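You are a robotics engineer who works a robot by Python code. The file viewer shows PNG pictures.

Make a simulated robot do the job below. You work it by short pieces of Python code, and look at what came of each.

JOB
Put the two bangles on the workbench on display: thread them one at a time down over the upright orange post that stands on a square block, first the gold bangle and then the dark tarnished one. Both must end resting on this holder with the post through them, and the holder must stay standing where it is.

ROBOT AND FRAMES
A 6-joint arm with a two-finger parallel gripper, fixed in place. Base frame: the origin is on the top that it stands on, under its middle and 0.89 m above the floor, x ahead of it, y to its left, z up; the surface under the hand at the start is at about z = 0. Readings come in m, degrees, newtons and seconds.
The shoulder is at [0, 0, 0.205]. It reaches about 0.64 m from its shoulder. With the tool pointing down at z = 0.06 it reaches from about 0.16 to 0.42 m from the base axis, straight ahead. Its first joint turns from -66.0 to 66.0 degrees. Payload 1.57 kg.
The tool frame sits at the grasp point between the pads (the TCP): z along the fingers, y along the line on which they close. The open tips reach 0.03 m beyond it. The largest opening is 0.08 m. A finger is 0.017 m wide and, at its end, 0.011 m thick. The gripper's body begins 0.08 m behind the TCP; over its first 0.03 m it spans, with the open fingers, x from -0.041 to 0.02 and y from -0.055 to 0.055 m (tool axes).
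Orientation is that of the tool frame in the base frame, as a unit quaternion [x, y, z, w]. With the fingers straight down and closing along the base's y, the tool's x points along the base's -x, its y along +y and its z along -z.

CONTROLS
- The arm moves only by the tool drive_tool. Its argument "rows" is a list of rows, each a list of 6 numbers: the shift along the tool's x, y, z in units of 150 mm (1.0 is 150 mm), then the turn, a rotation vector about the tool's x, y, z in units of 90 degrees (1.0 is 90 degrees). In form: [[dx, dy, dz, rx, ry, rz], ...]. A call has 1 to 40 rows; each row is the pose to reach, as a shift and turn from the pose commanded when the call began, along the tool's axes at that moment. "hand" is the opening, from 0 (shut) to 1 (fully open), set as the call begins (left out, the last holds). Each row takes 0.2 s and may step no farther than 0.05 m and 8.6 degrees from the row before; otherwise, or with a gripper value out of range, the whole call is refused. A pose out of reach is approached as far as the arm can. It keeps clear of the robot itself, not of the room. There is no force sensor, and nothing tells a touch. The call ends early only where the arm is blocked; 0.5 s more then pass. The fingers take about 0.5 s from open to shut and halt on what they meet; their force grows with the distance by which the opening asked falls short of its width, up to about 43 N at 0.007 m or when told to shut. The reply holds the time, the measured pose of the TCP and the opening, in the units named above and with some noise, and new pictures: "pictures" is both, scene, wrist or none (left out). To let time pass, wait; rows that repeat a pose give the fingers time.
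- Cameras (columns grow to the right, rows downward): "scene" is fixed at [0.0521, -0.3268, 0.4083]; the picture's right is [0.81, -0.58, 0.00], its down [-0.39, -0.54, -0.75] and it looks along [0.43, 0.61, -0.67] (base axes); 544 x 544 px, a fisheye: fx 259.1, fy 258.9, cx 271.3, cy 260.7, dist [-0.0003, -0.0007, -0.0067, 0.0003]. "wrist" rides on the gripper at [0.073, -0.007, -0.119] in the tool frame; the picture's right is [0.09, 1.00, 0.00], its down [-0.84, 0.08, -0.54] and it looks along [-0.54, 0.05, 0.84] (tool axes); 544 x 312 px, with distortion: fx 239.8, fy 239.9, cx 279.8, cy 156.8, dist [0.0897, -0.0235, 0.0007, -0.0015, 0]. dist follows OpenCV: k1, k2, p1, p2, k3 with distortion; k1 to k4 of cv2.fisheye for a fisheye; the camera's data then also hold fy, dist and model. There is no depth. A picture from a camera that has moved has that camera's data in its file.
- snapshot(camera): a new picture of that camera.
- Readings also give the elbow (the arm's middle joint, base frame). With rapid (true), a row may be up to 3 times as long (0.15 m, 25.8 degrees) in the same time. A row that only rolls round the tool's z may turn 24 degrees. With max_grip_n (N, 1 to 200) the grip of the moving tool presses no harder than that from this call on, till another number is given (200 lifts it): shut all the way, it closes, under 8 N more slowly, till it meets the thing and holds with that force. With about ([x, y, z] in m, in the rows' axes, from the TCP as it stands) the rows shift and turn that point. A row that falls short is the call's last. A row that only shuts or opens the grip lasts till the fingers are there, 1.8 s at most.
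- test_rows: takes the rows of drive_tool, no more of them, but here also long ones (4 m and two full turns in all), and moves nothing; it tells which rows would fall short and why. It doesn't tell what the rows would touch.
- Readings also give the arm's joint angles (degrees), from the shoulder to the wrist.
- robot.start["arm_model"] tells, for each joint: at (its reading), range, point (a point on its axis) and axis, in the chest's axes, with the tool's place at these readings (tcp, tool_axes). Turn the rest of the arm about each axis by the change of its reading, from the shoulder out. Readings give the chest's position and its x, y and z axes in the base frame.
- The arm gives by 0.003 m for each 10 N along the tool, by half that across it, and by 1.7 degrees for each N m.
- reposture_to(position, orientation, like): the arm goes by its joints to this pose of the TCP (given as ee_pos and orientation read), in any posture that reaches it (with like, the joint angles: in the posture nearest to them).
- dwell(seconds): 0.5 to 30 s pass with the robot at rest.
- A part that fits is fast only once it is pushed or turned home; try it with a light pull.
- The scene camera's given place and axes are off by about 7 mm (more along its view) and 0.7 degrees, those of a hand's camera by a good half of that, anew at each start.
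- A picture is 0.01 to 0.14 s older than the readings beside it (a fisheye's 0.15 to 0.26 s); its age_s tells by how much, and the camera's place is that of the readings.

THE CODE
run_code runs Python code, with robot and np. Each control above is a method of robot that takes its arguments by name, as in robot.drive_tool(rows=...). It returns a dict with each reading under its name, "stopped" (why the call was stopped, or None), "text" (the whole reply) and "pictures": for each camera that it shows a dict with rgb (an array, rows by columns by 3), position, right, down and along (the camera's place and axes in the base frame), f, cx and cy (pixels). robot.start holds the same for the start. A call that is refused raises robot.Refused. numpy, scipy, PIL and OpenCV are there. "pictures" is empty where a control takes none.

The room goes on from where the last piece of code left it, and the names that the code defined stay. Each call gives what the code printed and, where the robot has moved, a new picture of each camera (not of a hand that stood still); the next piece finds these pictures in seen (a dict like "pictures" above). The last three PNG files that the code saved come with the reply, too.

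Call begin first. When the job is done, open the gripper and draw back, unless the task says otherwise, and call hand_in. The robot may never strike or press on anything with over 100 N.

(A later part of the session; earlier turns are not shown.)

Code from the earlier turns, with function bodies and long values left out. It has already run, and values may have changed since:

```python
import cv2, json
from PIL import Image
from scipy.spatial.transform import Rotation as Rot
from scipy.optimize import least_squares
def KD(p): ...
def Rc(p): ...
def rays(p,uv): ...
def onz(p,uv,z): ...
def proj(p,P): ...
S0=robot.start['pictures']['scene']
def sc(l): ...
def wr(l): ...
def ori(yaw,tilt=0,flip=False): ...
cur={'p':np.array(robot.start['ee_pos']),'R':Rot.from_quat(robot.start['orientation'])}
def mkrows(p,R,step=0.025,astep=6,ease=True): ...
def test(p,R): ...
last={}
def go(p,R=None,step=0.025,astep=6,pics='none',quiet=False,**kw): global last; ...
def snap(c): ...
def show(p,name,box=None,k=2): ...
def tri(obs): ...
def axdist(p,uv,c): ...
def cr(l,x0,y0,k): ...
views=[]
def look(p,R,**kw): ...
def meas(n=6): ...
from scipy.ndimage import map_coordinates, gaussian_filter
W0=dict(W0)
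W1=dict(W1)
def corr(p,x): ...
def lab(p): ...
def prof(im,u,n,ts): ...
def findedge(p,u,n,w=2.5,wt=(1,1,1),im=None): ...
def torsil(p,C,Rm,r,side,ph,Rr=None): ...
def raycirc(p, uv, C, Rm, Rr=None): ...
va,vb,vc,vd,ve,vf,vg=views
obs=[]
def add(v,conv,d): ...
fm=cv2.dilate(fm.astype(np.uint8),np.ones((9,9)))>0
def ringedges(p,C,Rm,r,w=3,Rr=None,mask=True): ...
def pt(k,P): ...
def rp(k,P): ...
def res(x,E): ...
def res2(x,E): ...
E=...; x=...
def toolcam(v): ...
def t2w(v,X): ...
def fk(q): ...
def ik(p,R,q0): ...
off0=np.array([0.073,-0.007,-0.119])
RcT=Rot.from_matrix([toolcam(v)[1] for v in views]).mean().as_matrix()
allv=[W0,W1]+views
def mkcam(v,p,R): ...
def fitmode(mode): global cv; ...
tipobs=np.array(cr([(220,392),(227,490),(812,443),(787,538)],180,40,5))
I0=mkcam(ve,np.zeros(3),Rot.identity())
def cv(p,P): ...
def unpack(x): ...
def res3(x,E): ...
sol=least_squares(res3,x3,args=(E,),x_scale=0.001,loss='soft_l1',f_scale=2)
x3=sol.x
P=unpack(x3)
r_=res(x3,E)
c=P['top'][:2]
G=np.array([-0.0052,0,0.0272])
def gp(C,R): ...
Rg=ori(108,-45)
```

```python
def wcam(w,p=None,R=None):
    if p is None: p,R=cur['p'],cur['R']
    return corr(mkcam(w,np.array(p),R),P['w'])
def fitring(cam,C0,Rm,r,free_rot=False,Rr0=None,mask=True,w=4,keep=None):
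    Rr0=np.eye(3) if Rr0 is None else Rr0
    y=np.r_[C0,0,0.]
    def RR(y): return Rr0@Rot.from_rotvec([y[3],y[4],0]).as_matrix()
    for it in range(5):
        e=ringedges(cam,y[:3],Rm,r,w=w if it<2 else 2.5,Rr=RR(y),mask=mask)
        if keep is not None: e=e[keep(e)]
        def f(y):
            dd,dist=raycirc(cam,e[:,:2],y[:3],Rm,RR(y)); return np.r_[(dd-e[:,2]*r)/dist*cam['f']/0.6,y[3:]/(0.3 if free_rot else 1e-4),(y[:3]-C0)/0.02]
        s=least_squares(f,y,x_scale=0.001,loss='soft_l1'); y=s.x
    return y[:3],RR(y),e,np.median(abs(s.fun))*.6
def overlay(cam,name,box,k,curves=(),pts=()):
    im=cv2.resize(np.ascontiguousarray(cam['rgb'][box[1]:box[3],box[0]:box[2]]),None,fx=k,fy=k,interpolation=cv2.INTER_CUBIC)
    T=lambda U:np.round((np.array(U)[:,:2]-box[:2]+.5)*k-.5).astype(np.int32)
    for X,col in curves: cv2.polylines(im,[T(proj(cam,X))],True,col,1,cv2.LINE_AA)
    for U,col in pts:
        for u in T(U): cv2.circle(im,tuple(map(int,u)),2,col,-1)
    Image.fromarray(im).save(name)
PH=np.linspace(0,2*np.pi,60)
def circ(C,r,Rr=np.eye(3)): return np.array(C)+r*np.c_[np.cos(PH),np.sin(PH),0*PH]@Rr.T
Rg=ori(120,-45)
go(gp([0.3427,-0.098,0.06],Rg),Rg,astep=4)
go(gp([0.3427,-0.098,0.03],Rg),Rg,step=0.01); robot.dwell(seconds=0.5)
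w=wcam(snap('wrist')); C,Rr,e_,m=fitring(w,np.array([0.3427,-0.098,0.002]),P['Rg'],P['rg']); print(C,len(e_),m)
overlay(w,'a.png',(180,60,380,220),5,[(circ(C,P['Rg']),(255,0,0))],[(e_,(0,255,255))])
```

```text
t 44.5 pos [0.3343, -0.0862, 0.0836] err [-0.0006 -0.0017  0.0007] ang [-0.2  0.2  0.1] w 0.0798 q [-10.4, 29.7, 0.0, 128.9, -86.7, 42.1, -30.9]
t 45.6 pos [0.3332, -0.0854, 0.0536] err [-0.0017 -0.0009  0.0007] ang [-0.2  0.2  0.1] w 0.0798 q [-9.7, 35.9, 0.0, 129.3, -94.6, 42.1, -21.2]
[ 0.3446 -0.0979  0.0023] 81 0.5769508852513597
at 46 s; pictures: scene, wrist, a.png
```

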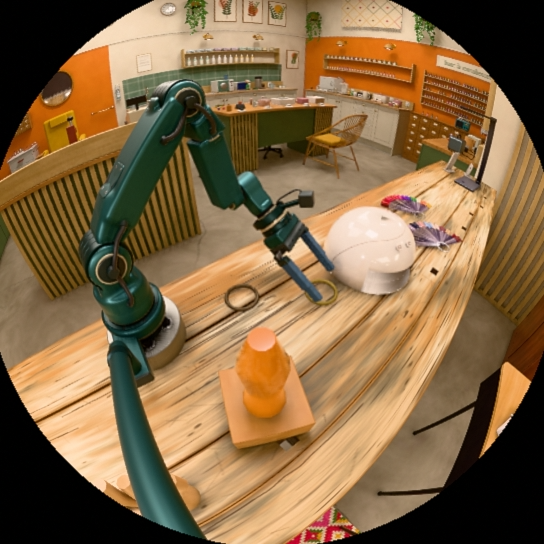

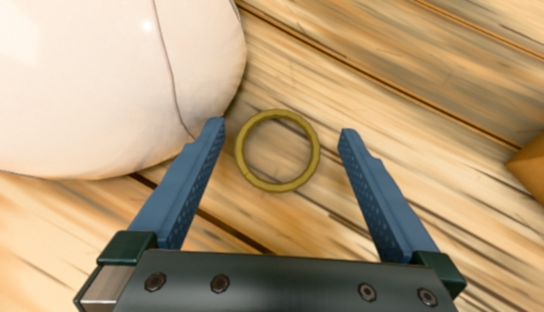

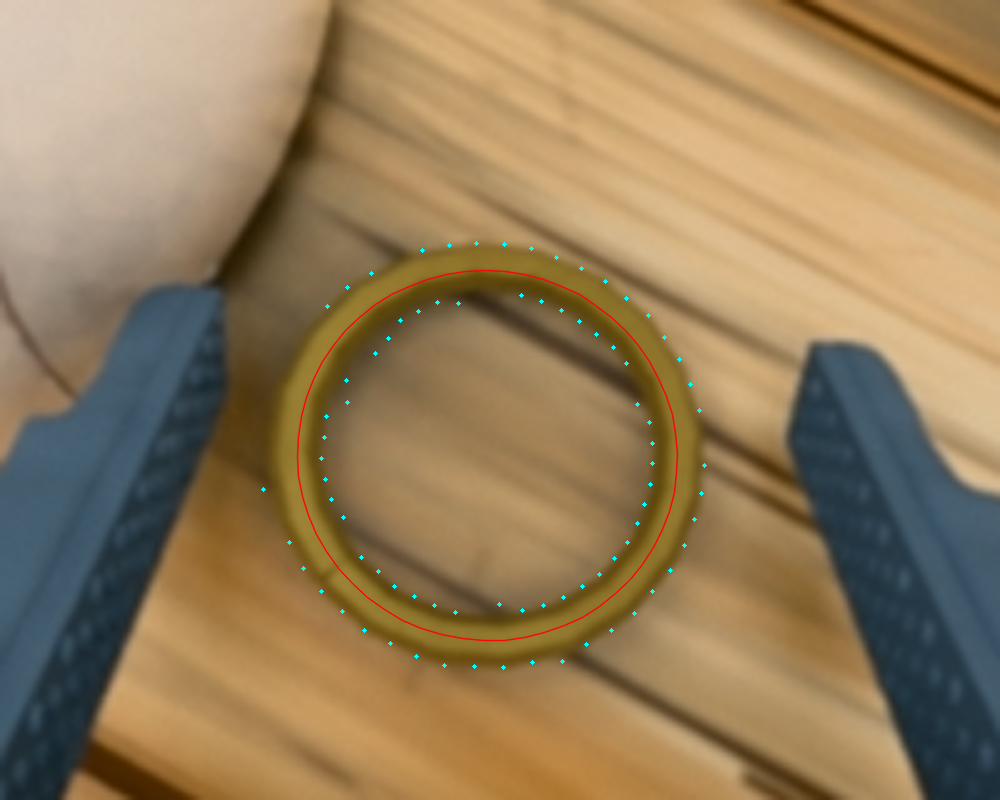

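```python
def gray(p): 
    g=cv2.cvtColor(p['rgb'],cv2.COLOR_RGB2GRAY).astype(np.float32); g=np.log(g+10); return cv2.GaussianBlur(g,(0,0),1.0)-cv2.GaussianBlur(g,(0,0),6)
def tableshift(a,b,reg,zt=-0.002):
    # camera translation from picture a to picture b (both given with their commanded cameras); returns actual minus commanded
    yy,xx=np.mgrid[reg[1]:reg[3]:2,reg[0]:reg[2]:2]; U=np.c_[xx.ravel(),yy.ravel()]; U=U[~fm[U[:,1],U[:,0]]]
    X=onz(a,U,zt); ga=gray(a)[U[:,1],U[:,0]]; gb=gray(b)
    def f(t):
        V=proj(b,X-t*1e-3); return map_coordinates(gb,[V[:,1],V[:,0]],order=1,mode='nearest')-ga
    s=least_squares(f,np.zeros(3),diff_step=None,loss='soft_l1',f_scale=0.02,jac=lambda t:np.stack([(f(t+d)-f(t-d))/0.2 for d in np.eye(3)*0.1],1)); return s.x
Cg=np.array([0.3446,-0.0979])
go(gp([*Cg,0.009],Rg),Rg,step=0.005); robot.dwell(seconds=0.5)
ref=wcam(snap('wrist')); prev=ref; tot=np.zeros(3)
for z in (0.007,0.005,0.004,0.003,0.002,0.001):
    go(gp([*Cg,z],Rg),Rg,quiet=True); r=robot.dwell(seconds=0.5); w=wcam(snap('wrist'))
    t=tableshift(ref,w,(240,10,480,245)); print(z,'lag mm',t.round(2),'fk',fk(r['joint angles'])[0]-cur['p'])
    if t[2]>1.2: break
show(w,'a.png',(180,60,380,220),5)
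```

```text
t 47.4 pos [0.3371, -0.0859, 0.0327] err [ 0.0003 -0.0015  0.0008] ang [-0.2  0.2  0.1] w 0.0798 q [-8.3, 40.8, 0.0, 128.3, -100.4, 42.2, -15.3]
0.007 lag mm [-0.06 -0.01 -0.98] fk [-0.0009 -0.002  -0.0002]
0.005 lag mm [-0.04 -0.02 -0.93] fk [-0.0006 -0.002   0.0001]
0.004 lag mm [-0.02  0.13 -0.61] fk [-0.0006 -0.0019  0.0003]
0.003 lag mm [0.21 0.56 0.63] fk [-0.     -0.0013  0.0014]
0.002 lag mm [0.2  0.6  1.79] fk [-0.0006 -0.0018  0.0022]
at 53 s; pictures: scene, wrist, a.png
```

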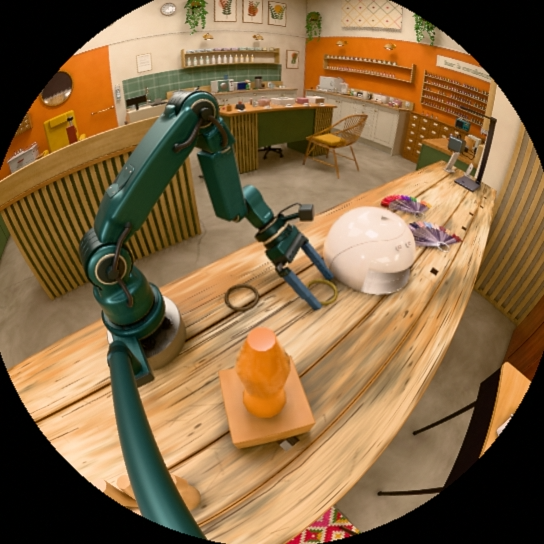

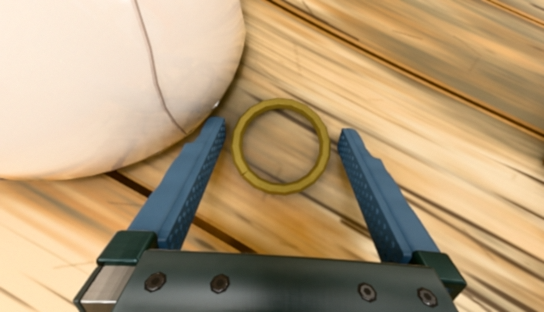

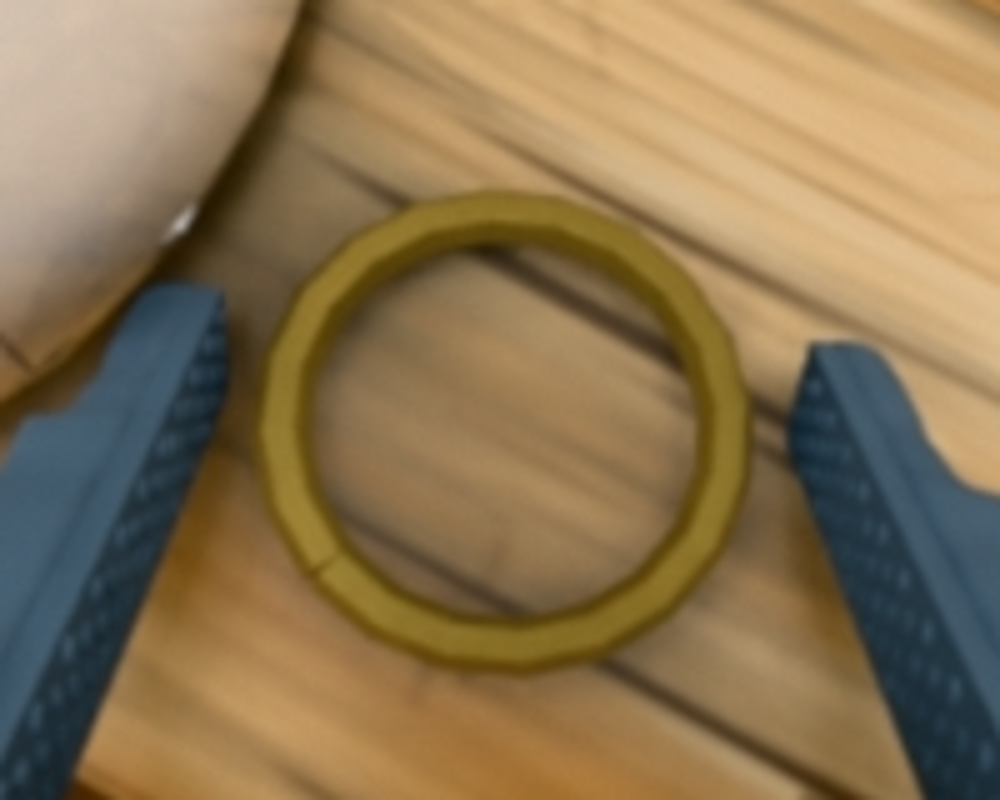

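```python
def feat(p,mode):
    a=p['rgb'].astype(np.float32)
    if mode=='gold': return 300*a[...,2]/(a[...,1]+5)
    if mode=='gold2': return 300*(a[...,0]-a[...,1]+a[...,2])/(a[...,1]+5)
    return a[...,0]+a[...,2]
MODE='gold'
def ringedges(p,C,Rm,r,w=3,Rr=None,mask=True):
    out=[]; ph=np.linspace(0,2*np.pi,72,endpoint=False); F=feat(p,MODE); H,Wd=F.shape
    fmk=(p['rgb'][...,2].astype(int)>p['rgb'][...,0].astype(int)+5); 
    if p['model']!='fisheye': fmk[250:]=True
    fmk=cv2.dilate(fmk.astype(np.uint8),np.ones((7,7)))>0
    for side in(1,-1):
        X,n=torsil(p,C,Rm,r,side,ph,Rr); U=proj(p,X); N=proj(p,X+n*1e-4)-U; N/=np.linalg.norm(N,axis=1)[:,None]
        for u,nn in zip(U,N):
            if not(4<u[0]<Wd-5 and 4<u[1]<H-5): continue
            if mask and fmk[int(u[1]),int(u[0])]: continue
            ts=np.arange(-w,w+.01,.1); t=np.array([-nn[1],nn[0]]); pr=0
            for k in(-1,0,1):
                Q=u+k*t+ts[:,None]*nn; pr=pr+map_coordinates(F,[Q[:,1],Q[:,0]],order=3,prefilter=False,mode='nearest')/3
            gr=np.gradient(pr)*10; i=np.argmax(gr)
            if 1<i<len(ts)-2 and gr[i]>8: out.append((*(u+ts[i]*nn),side))
    return np.array(out).reshape(-1,3)
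def fitflat(cam,C0,z):
    y=np.r_[C0[:2],0.031,0.0038]
    for it in range(4):
        e=ringedges(cam,np.r_[y[:2],z],y[2],y[3],w=4 if it<2 else 2.5)
        def f(y):
            dd,dist=raycirc(cam,e[:,:2],np.r_[y[:2],z],y[2]); return (dd-e[:,2]*y[3])/dist*cam['f']/0.6
        s=least_squares(f,y,x_scale=0.001,loss='soft_l1'); y=s.x
    return y,e,np.median(abs(s.fun))*.6
go(gp([*Cg,0.0048],Rg),Rg); robot.dwell(seconds=0.5); w=wcam(snap('wrist'))
print(tableshift(ref,w,(240,10,480,245)))
y,e_,m=fitflat(w,Cg,0.0042); print(y,m, 'in tool',Rg.inv().apply(np.r_[y[:2],0.0042]-cur['p']))
pad=lambda s,wd:cur['p']+Rg.apply([[.008,s*wd,.0],[.008,s*wd,.03],[-.008,s*wd,.03],[-.008,s*wd,0]])
overlay(w,'a.png',(200,70,360,210),7,[(circ(np.r_[y[:2],0.0042],y[2]),(255,0,0)),(pad(1,.04),(0,255,0)),(pad(-1,.04),(0,255,0))],[(e_,(0,255,255))])
```

```text
t 53.4 pos [0.3366, -0.0853, 0.0277] err [-0.0002 -0.0009 -0.    ] ang [-0.2  0.3  0.3] w 0.0798 q [-8.5, 42.2, 0.0, 128.0, -101.3, 42.5, -13.7]
[-0.0141  1.8774 -1.3274]
[ 0.3444 -0.0974  0.0311  0.0039] 0.19746093139824702 in tool [-0.006  -0.0001  0.0272]
at 54 s; pictures: scene, wrist, a.png
```

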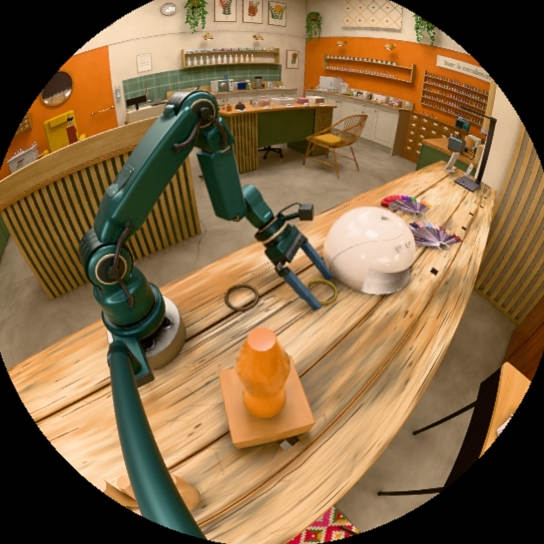

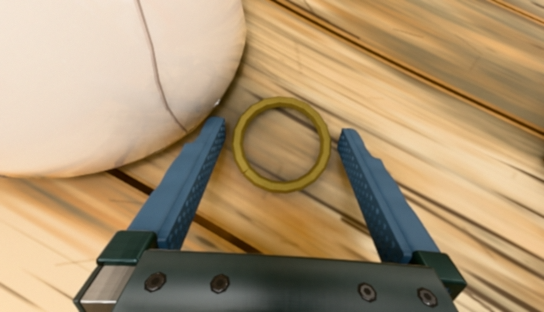

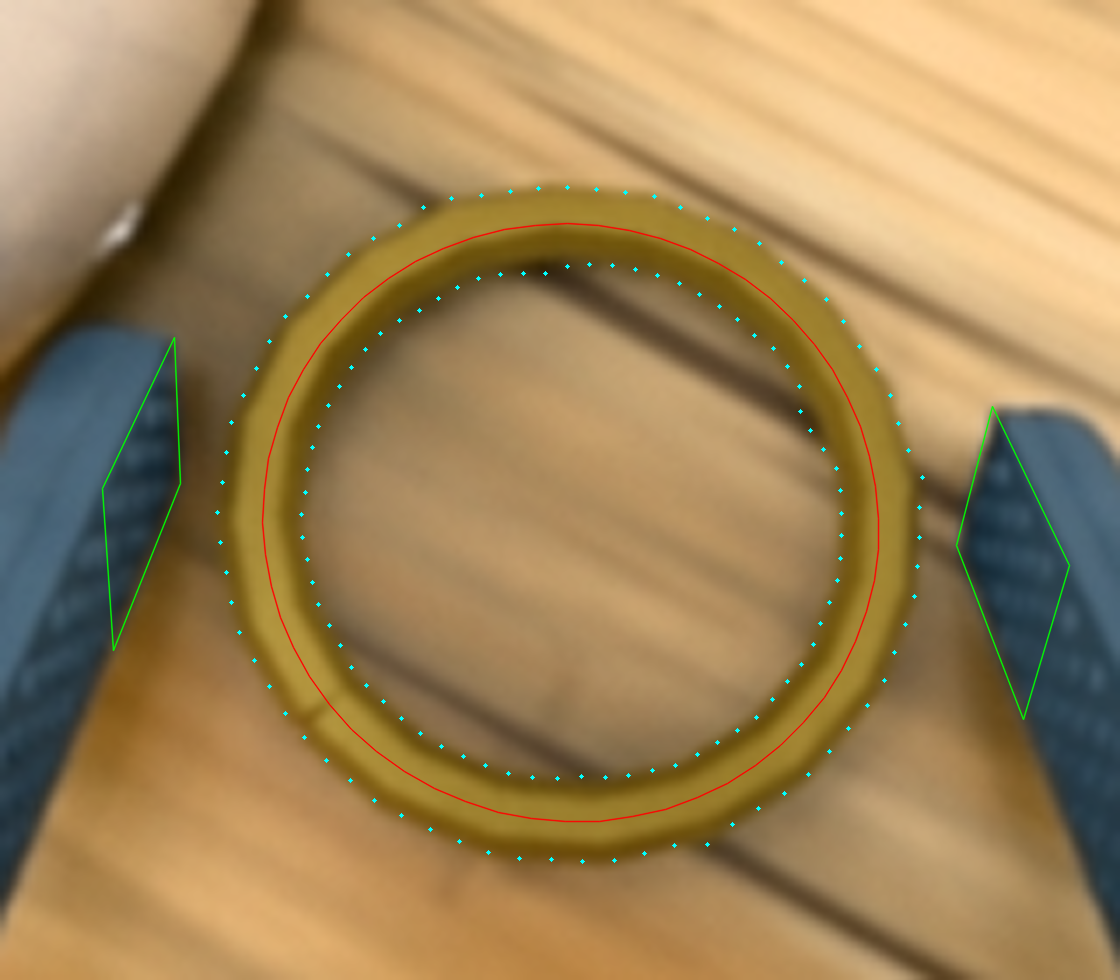

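```python
Z=[[0,0,0,0,0,0]]
r=robot.drive_tool(rows=Z*8,hand=0.0,max_grip_n=10); print(r['width'],r['stopped'])
w=wcam(snap('wrist')); show(w,'a.png',(200,70,360,210),5)
go(cur['p']+[0,0,0.03],step=0.005); robot.dwell(seconds=0.5)
w=wcam(snap('wrist')); show(w,'b.png',(200,70,360,210),5)
S=snap('scene'); show(S,'c.png',(270,230,370,330),8)
```

```text
0.0725 None
t 57.9 pos [0.3347, -0.0871, 0.0599] err [-0.0021 -0.0027  0.0022] ang [-0.1  0.1  0.1] w 0.0725 q [-9.4, 34.8, 0.0, 129.2, -93.7, 41.8, -22.9]
at 58 s; pictures: scene, wrist, a.png, b.png, c.png
```

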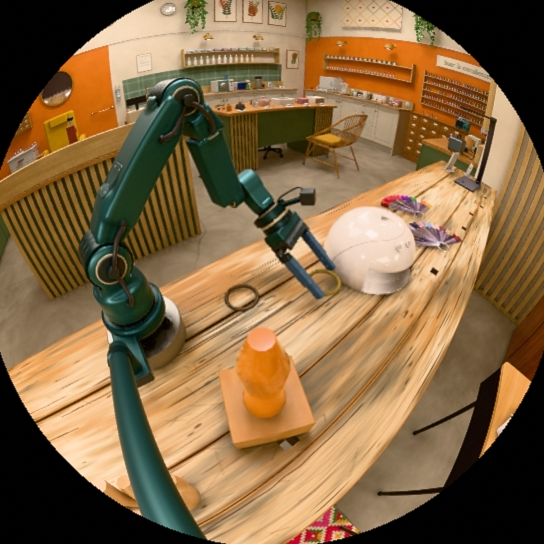

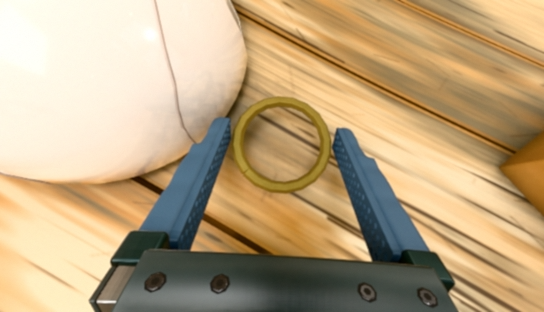

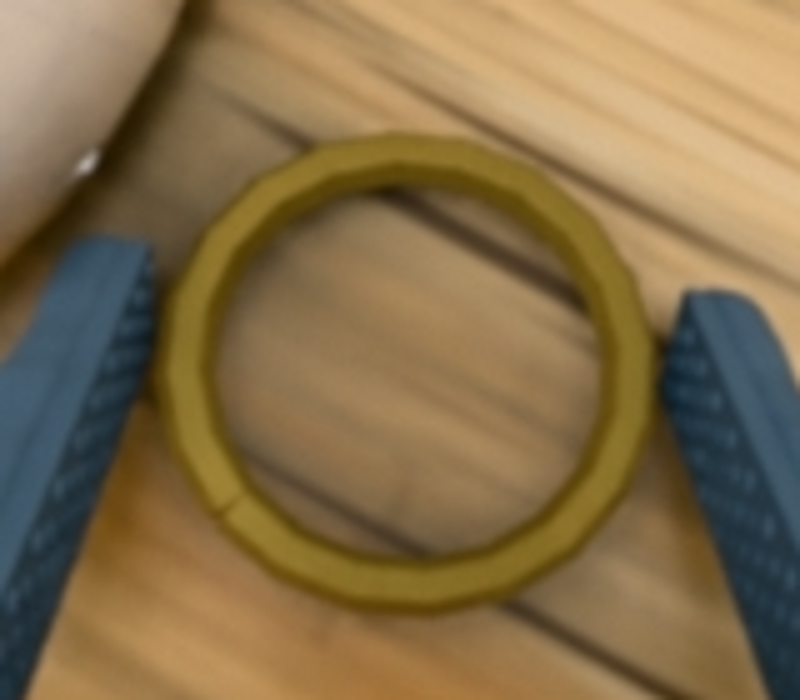

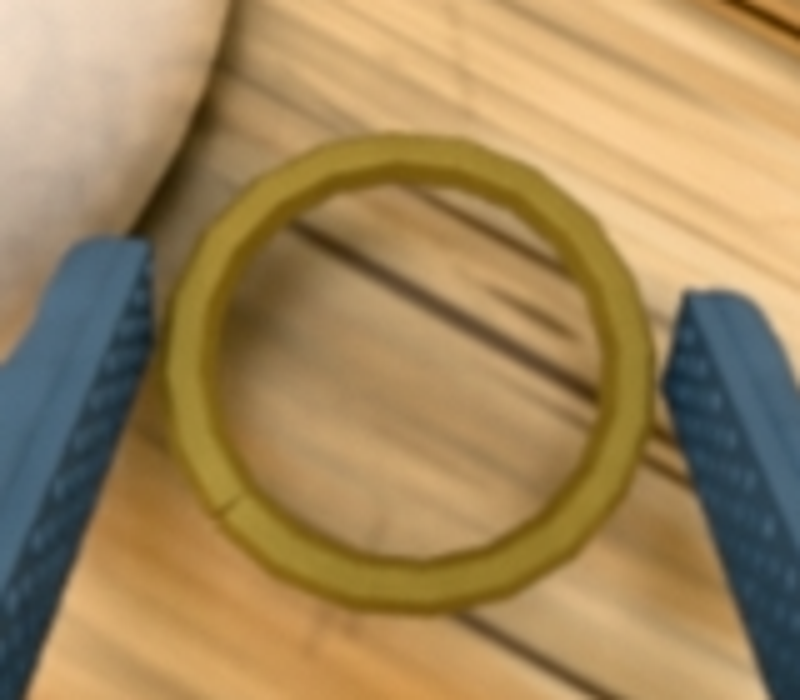

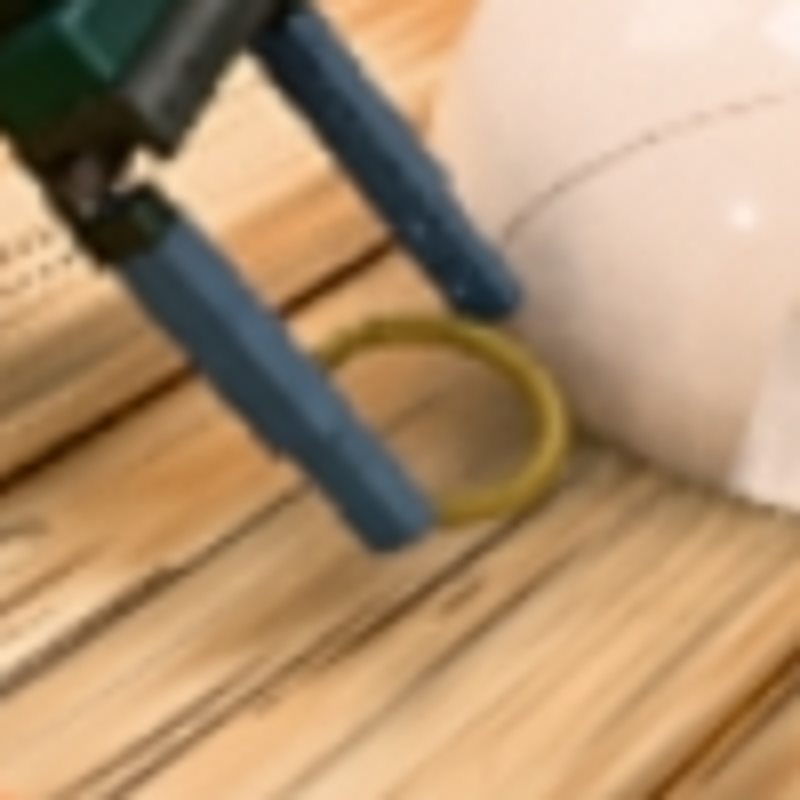

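```python
G=np.array([-0.006,0,0.0272])
def goC(C,yaw,tilt=-45,**k):
    R=ori(yaw,tilt); return go(gp(C,R),R,**k)
q=last['joint angles']
path=[([0.32,-0.10,0.13],110),([0.27,-0.14,0.245],80),([0.19,-0.19,0.245],55),([0.1103,-0.2265,0.245],33)]
for C,yw in path:
    R=ori(yw,-45); q,er=ik(gp(C,R),R,q); print(q.round(0),round(er,4))
for C,yw in path[:3]: goC(C,yw,step=0.012,astep=3)
```

```text
[-17.  19.   0. 119. -58.  56. -53.] 0.0
[-10.  20.   0.  82. -42.  95. -67.] 0.0
[  4.  17.   0.  85. -38. 101. -59.] 0.0
[ 22.  16.   0.  87. -37. 104. -55.] 0.0
t 60.8 pos [0.3148, -0.0858, 0.1536] err [-0.0001  0.0001  0.0001] ang [-0.1 -0.1  0.2] w 0.0725 q [-16.5, 19.1, 0.0, 119.3, -58.1, 56.1, -52.8]
t 63.6 pos [0.2717, -0.1266, 0.2695] err [-0.0009 -0.0014  0.001 ] ang [-0.3  0.  -0.2] w 0.0725 q [-10.1, 19.9, 0.0, 82.1, -41.9, 95.4, -67.5]
t 65.9 pos [0.1986, -0.18, 0.268] err [ 0.     -0.0023 -0.0005] ang [-0.   0.2 -0.1] w 0.0725 q [4.6, 17.6, 0.0, 85.3, -38.6, 101.1, -59.0]
at 66 s; pictures: scene, wrist
```

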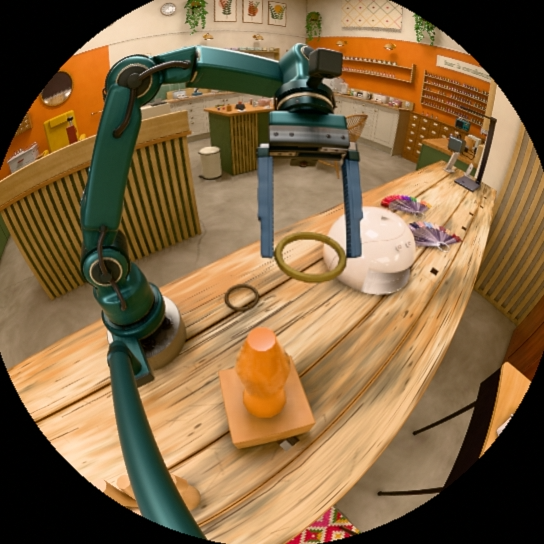

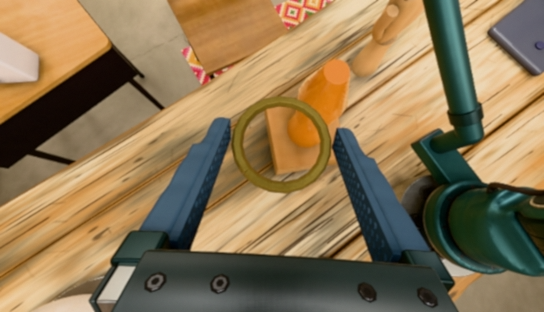

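```python
Cp=np.array([0.1103,-0.2265])
goC([*Cp,0.245],33,step=0.01,astep=3)
goC([*Cp,0.225],33,step=0.005); robot.dwell(seconds=0.5)
top=P['top'].copy()
def scam(): return corr(snap('scene'),P['s'])
def both(tag='',boxw=(200,70,360,230),boxs=(205,265,325,425)):
    w=wcam(snap('wrist')); s=scam(); Cr=cur['p']+cur['R'].apply(G)
    overlay(w,'a.png',boxw,6,[(circ(Cr,0.0311),(255,0,0)),(circ([*Cp,top[2]],0.012),(0,0,255)),(circ([*Cp,0.168],0.027),(0,0,255))])
    overlay(s,'b.png',boxs,6,[(circ(Cr+np.r_[top[:2]-Cp,0],0.0311),(255,0,0)),(circ(top,0.012),(0,0,255)),(circ([*top[:2],0.168],0.027),(0,0,255))])
    return w,s
w,s=both()
```

```text
t 68.3 pos [0.1219, -0.2205, 0.2689] err [-0.001  -0.0022  0.0004] ang [-0.   0.   0.2] w 0.0725 q [22.4, 15.7, 0.0, 87.3, -36.7, 103.4, -55.5]
t 69.6 pos [0.1216, -0.2191, 0.2501] err [-0.0013 -0.0008  0.0016] ang [0.  0.  0.1] w 0.0725 q [22.2, 15.7, 0.0, 92.7, -36.0, 99.2, -52.0]
at 70 s; pictures: scene, wrist, a.png, b.png
```

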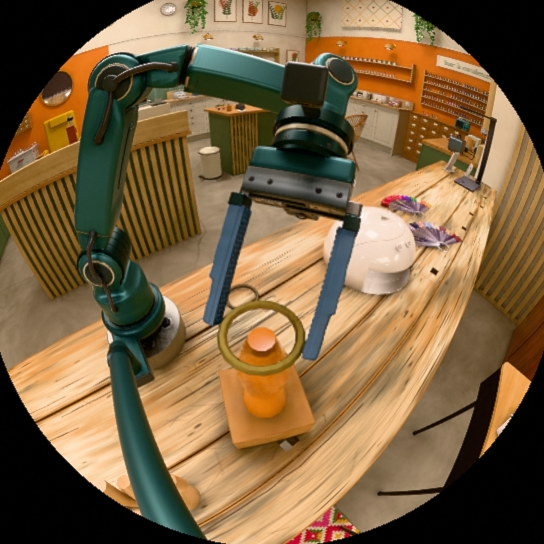

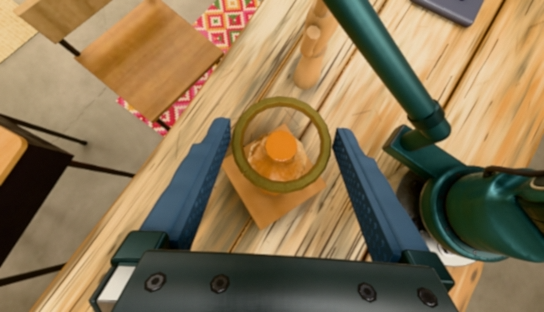

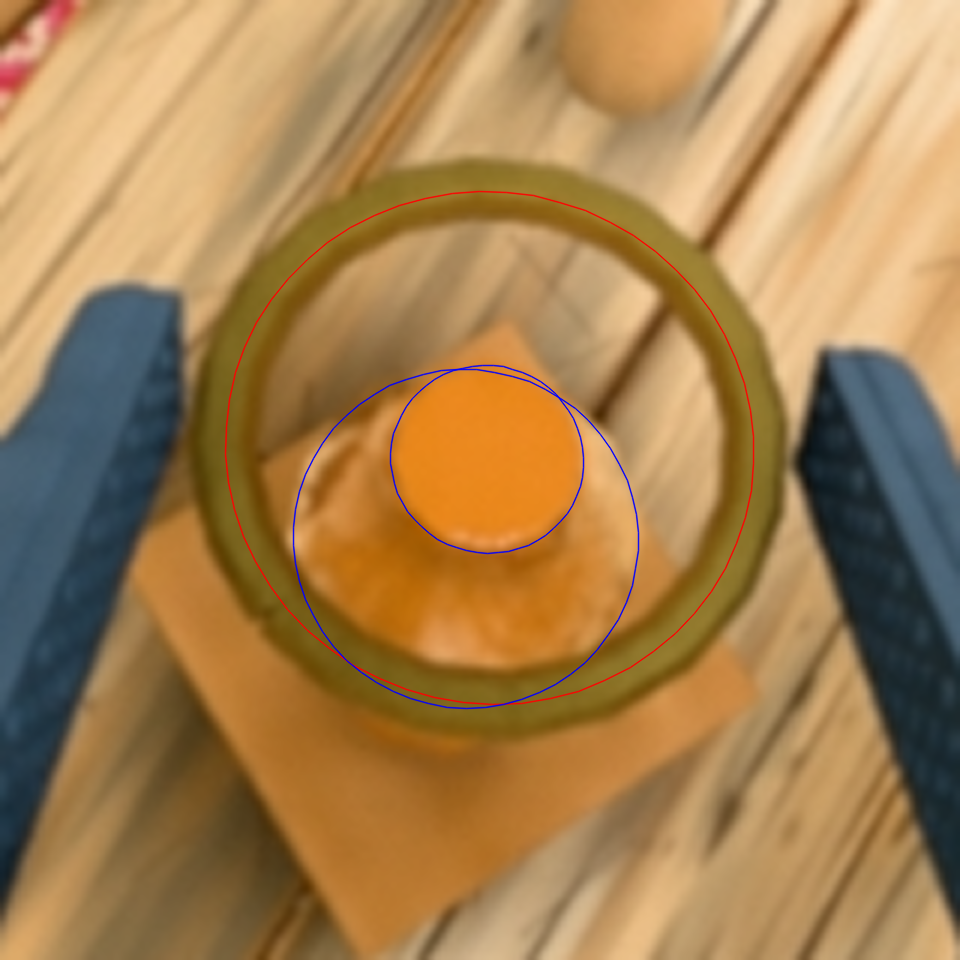

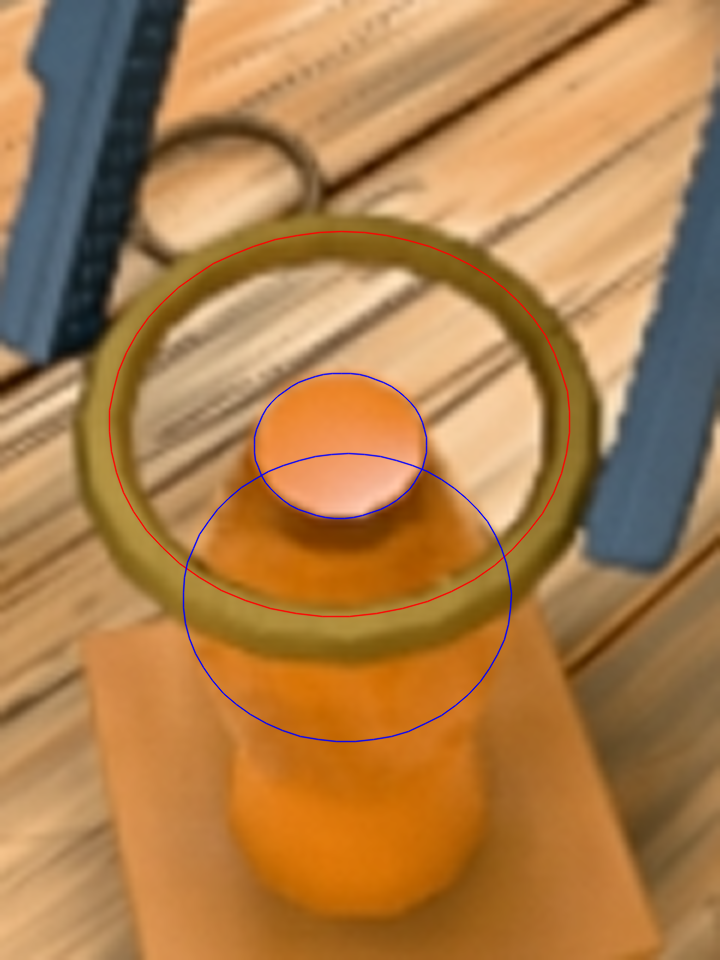

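```python
goC([*Cp,0.195],33,step=0.005); robot.dwell(seconds=0.5)
w,s=both()
def fit2(w,s,RM=0.0311,r=0.0038):
    global MODE
    y=np.r_[cur['p']+cur['R'].apply(G),0,0.]; C0=y[:3].copy(); dS=np.r_[top[:2]-Cp,0]
    RR=lambda y:Rot.from_rotvec([y[3],y[4],0]).as_matrix()
    for it in range(4):
        ew=ringedges(w,y[:3],RM,r,w=3 if it<2 else 2,Rr=RR(y)); es=ringedges(s,y[:3]+dS,RM,r,w=3 if it<2 else 2,Rr=RR(y))
        def f(y):
            o=[]
            for cam,e,d in((w,ew,0),(s,es,dS)):
                dd,dist=raycirc(cam,e[:,:2],y[:3]+d,RM,RR(y)); o.append((dd-e[:,2]*r)/dist*cam['f']/0.4)
            return np.r_[np.concatenate(o),y[3:]/0.3]
        so=least_squares(f,y,x_scale=0.001,loss='cauchy'); y=so.x
    print('ring - nominal mm',(y[:3]-C0)*1e3,'tilt deg',np.degrees(y[3:]),len(ew),len(es),np.median(abs(so.fun))*.4)
    return y,ew,es
MODE='gold2'
y,ew,es=fit2(w,s)
Rr=Rot.from_rotvec([y[3],y[4],0]).as_matrix(); dS=np.r_[top[:2]-Cp,0]
overlay(w,'a.png',(200,70,360,230),6,[(circ(y[:3],0.0311,Rr),(255,0,0)),(circ([*Cp,top[2]],0.012),(0,0,255)),(circ([*Cp,0.168],0.027),(0,0,255))],[(ew,(0,255,255))])
overlay(s,'b.png',(205,285,325,425),6,[(circ(y[:3]+dS,0.0311,Rr),(255,0,0)),(circ(top,0.012),(0,0,255)),(circ([*top[:2],0.168],0.027),(0,0,255))],[(es,(0,255,255))])
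```

```text
t 71.8 pos [0.1214, -0.2188, 0.2184] err [-0.0015 -0.0005 -0.0001] ang [-0.1 -0.1  0. ] w 0.0725 q [22.2, 16.8, 0.0, 100.1, -35.5, 92.3, -47.0]
ring - nominal mm [ 0.1878 -0.1927  0.0468] tilt deg [0.2477 0.2127] 138 66 0.41689146447205855
at 72 s; pictures: scene, wrist, a.png, b.png
```

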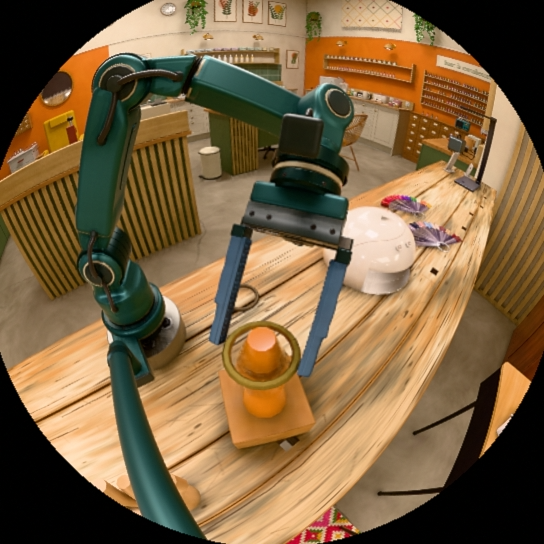

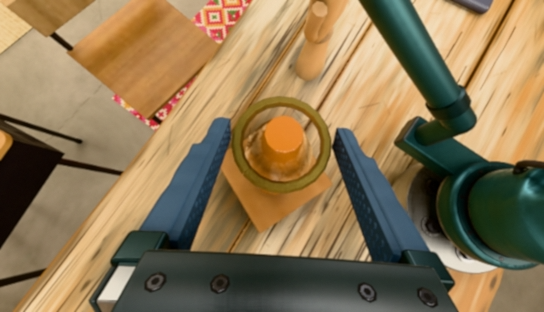

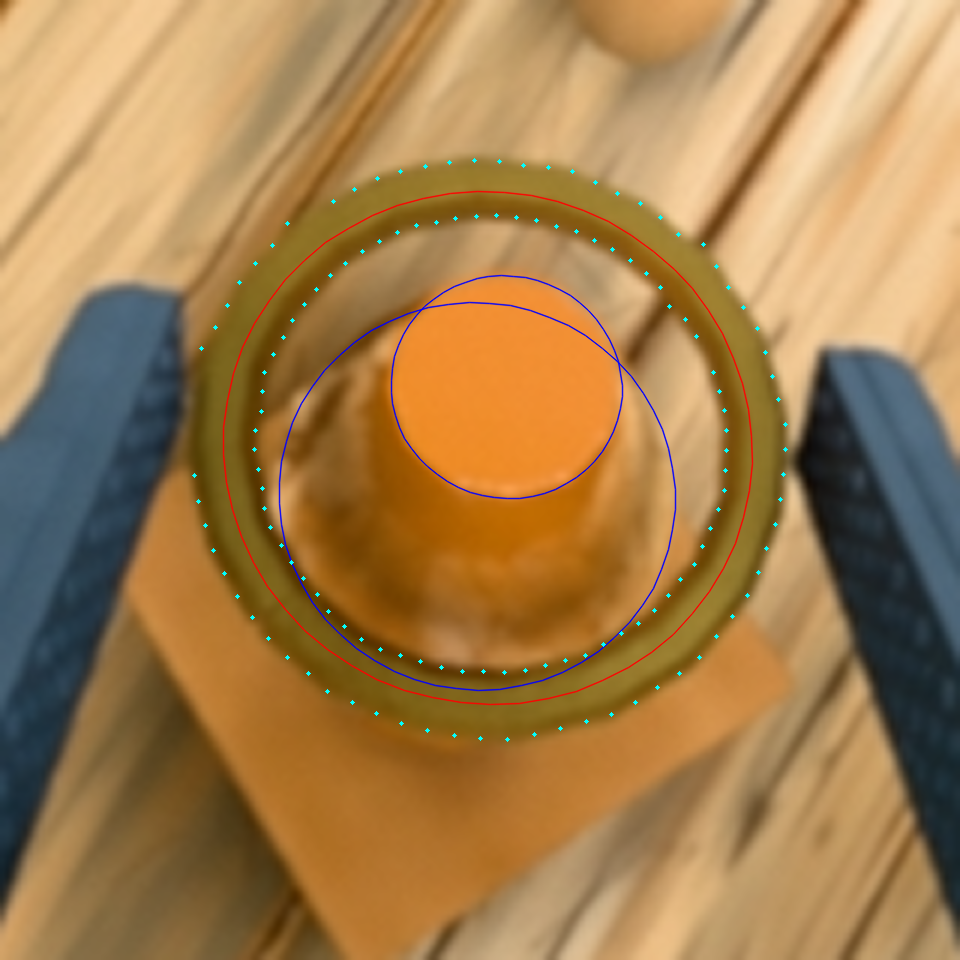

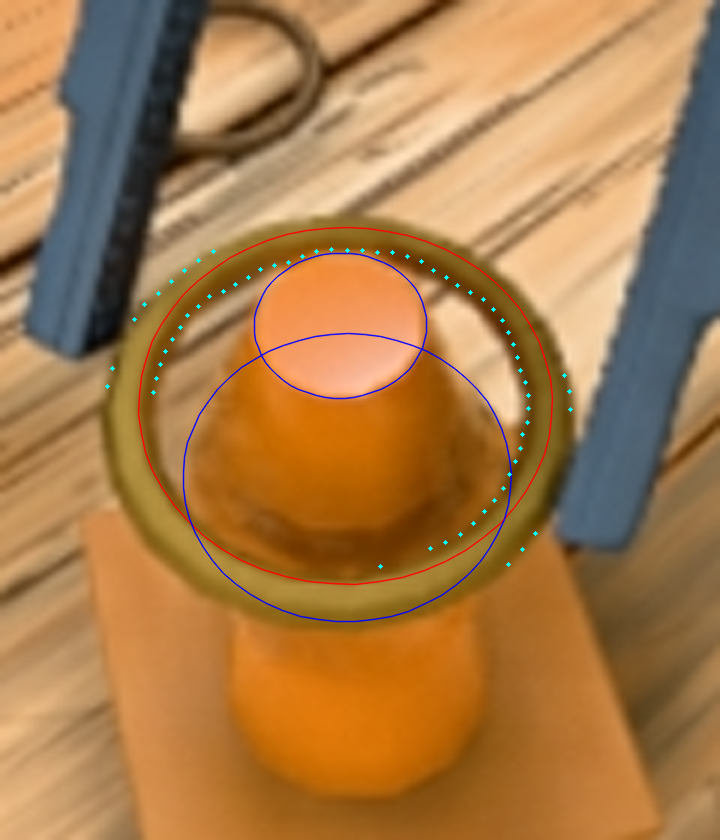

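```python
def fit2(w,s,RM=0.0311,r=0.0038,y0=None):
    C0=cur['p']+cur['R'].apply(G); y=np.r_[C0,0,0.,r,r] if y0 is None else y0.copy(); dS=np.r_[top[:2]-Cp,0]
    RR=lambda y:Rot.from_rotvec([y[3],y[4],0]).as_matrix()
    y=np.r_[y[:7],0,0,0]
    for it in range(6):
        ew=ringedges(w,y[:3],RM,r,w=4 if it<3 else 2.5,Rr=RR(y)); es=ringedges(s,y[:3]+dS+y[7:],RM,r,w=5 if it<3 else 2.5,Rr=RR(y))
        def f(y):
            o=[]
            for cam,e,d,rr in((w,ew,0,y[5]),(s,es,dS+y[7:],y[6])):
                dd,dist=raycirc(cam,e[:,:2],y[:3]+d,RM,RR(y)); o.append((dd-e[:,2]*rr)/dist*cam['f']/0.4)
            return np.r_[np.concatenate(o),y[3:5]/0.3,y[7:]/0.003]
        so=least_squares(f,y,x_scale=0.001,loss='soft_l1'); y=so.x
    print('ring in wrist - nominal mm',(y[:3]-C0)*1e3,'in scene',(y[:3]+y[7:]-C0)*1e3,'tilt deg',np.degrees(y[3:5]),'r',y[5:7],len(ew),len(es),np.median(abs(so.fun))*.4)
    Rr=RR(y)
    overlay(w,'a.png',(200,70,360,230),6,[(circ(y[:3],RM,Rr),(255,0,0)),(circ([*Cp,top[2]],0.012),(0,0,255))],[(ew,(0,255,255))])
    overlay(s,'b.png',(205,285,325,425),6,[(circ(y[:3]+dS+y[7:],RM,Rr),(255,0,0)),(circ(top,0.012),(0,0,255))],[(es,(0,255,255))])
    return y
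y=fit2(w,s)
```

```text
ring in wrist - nominal mm [ 0.1973 -0.006   1.0518] in scene [-2.8333 -2.6969  2.9047] tilt deg [0.0633 0.5262] r [0.0035 0.0035] 140 131 0.31246343025072837
at 72 s; pictures: a.png, b.png
```

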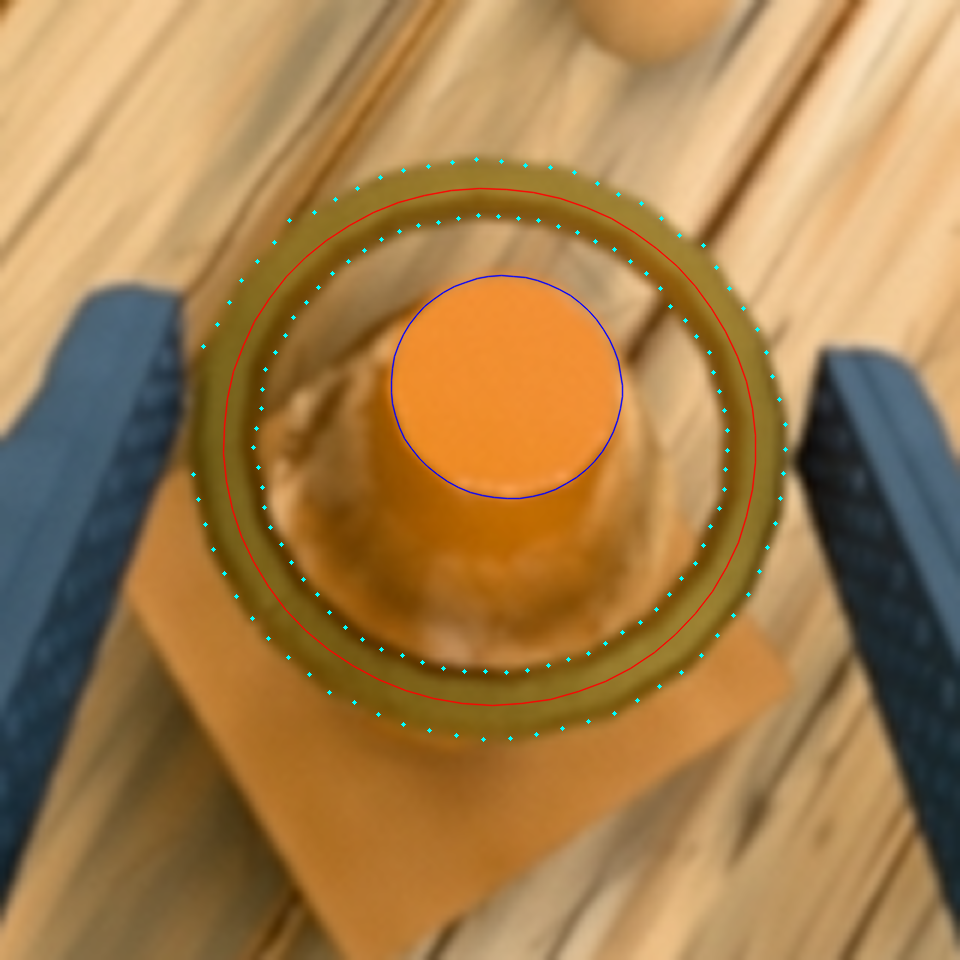

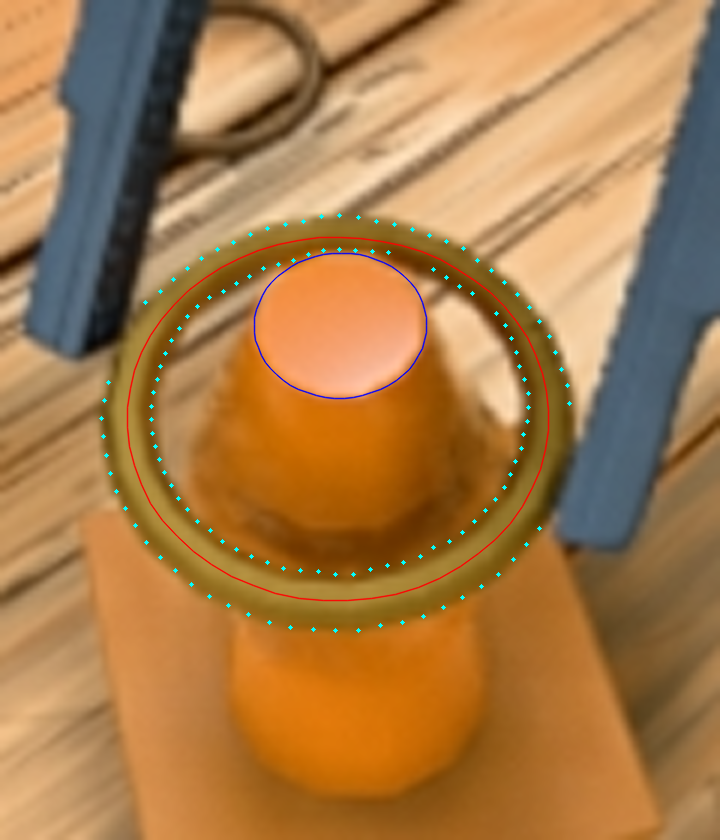

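```python
def patchshift(a,b,mask):
    ga=cv2.GaussianBlur(a.astype(np.float32),(0,0),0.8); gb=cv2.GaussianBlur(b.astype(np.float32),(0,0),0.8)
    yy,xx=np.nonzero(mask); A=ga[yy,xx]; A=(A-A.mean(0))/A.std(0)
    def f(t):
        B=np.stack([map_coordinates(gb[...,k],[yy+t[1],xx+t[0]],order=1) for k in range(3)],1); return ((B-B.mean(0))/B.std(0)-A).ravel()
    return least_squares(f,[0,0],loss='soft_l1',f_scale=0.2,jac=lambda t:np.stack([(f(t+d)-f(t-d))/0.4 for d in np.eye(2)*0.2],1)).x
def topcentre(s):
    # centre of the post's flat top in the scene picture, from its near edge
    u0=proj(s,top)[0]; U=proj(s,circ(top,0.012)); pts=[]
    for u in U[:-1]:
        n=(u-u0)/np.linalg.norm(u-u0); e,g=findedge(s,u,n,w=3)
        if e is not None and g>6: pts.append((n,(e-u)@n))
    N=np.array([p[0] for p in pts]); d=np.array([p[1] for p in pts])
    return least_squares(lambda t:N@t[:2]+t[2]-d,[0,0,0],loss='cauchy',f_scale=0.3).x[:2]
def ringtool(w,RM=0.0311):
    C0=cur['p']+cur['R'].apply(G); C,Rr,e,m=fitring(w,C0,RM,0.0036,free_rot=True,w=3)
    return (C-C0)*1e3,np.degrees(Rot.from_matrix(Rr).as_rotvec()[:2])
def monitor(z):
    r=robot.dwell(seconds=0.5); w=wcam(snap('wrist')); s=scam(); a,b=ringtool(w)
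    print(z,'ring mm',a.round(1),'tilt',b.round(1),'top px',topcentre(s).round(2),'fk',((fk(r['joint angles'])[0]-cur['p'])*1e3).round(1),'w',r['width']); return w,s,a,b,topcentre(s)
Cq=Cp+[0.0008,0.0003]
w,s,a0,b0,t0=monitor(0.195)
for z in (0.188,0.184,0.181,0.179,0.177,0.175):
    goC([*Cq,z],33,step=0.003,quiet=True); w,s,a,b,t=monitor(z)
    if np.linalg.norm(t-t0)>0.7 or np.linalg.norm(b-b0)>3 or np.linalg.norm(a-a0)>1.5: break
show(w,'a.png',(200,70,360,230),6); show(s,'b.png',(205,285,325,425),6)
```

```text
0.195 ring mm [ 0.1 -0.   0.9] tilt [-0.2  0.8] top px [-0.14 -0.35] fk [-1.8 -0.7 -0.2] w 0.0725
0.188 ring mm [ 0.2 -0.   1.1] tilt [-0.2  0.5] top px [-0.12 -0.3 ] fk [-1.8 -0.4  0.6] w 0.0725
0.184 ring mm [ 0.2 -0.   1. ] tilt [-0.6  0.2] top px [-0.22 -0.32] fk [-1.8 -1.2  0.2] w 0.0725
0.181 ring mm [0.1 0.1 0.9] tilt [-0.5 -0.3] top px [-0.27 -0.27] fk [-1.  -0.5 -0.9] w 0.0725
0.179 ring mm [0.1 0.1 0.9] tilt [-0.3 -0.5] top px [-0.4  -0.27] fk [-1.2 -0.7 -0.8] w 0.0725
0.177 ring mm [0.1 0.1 0.7] tilt [-0.6  0.7] top px [-0.23 -0.2 ] fk [-0.5 -0.9  0.2] w 0.0725
0.175 ring mm [0.  0.1 0.9] tilt [-0.8  0.4] top px [-0.25 -0.34] fk [-1.2 -0.9  2. ] w 0.0725
at 80 s; pictures: scene, wrist, a.png, b.png
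```

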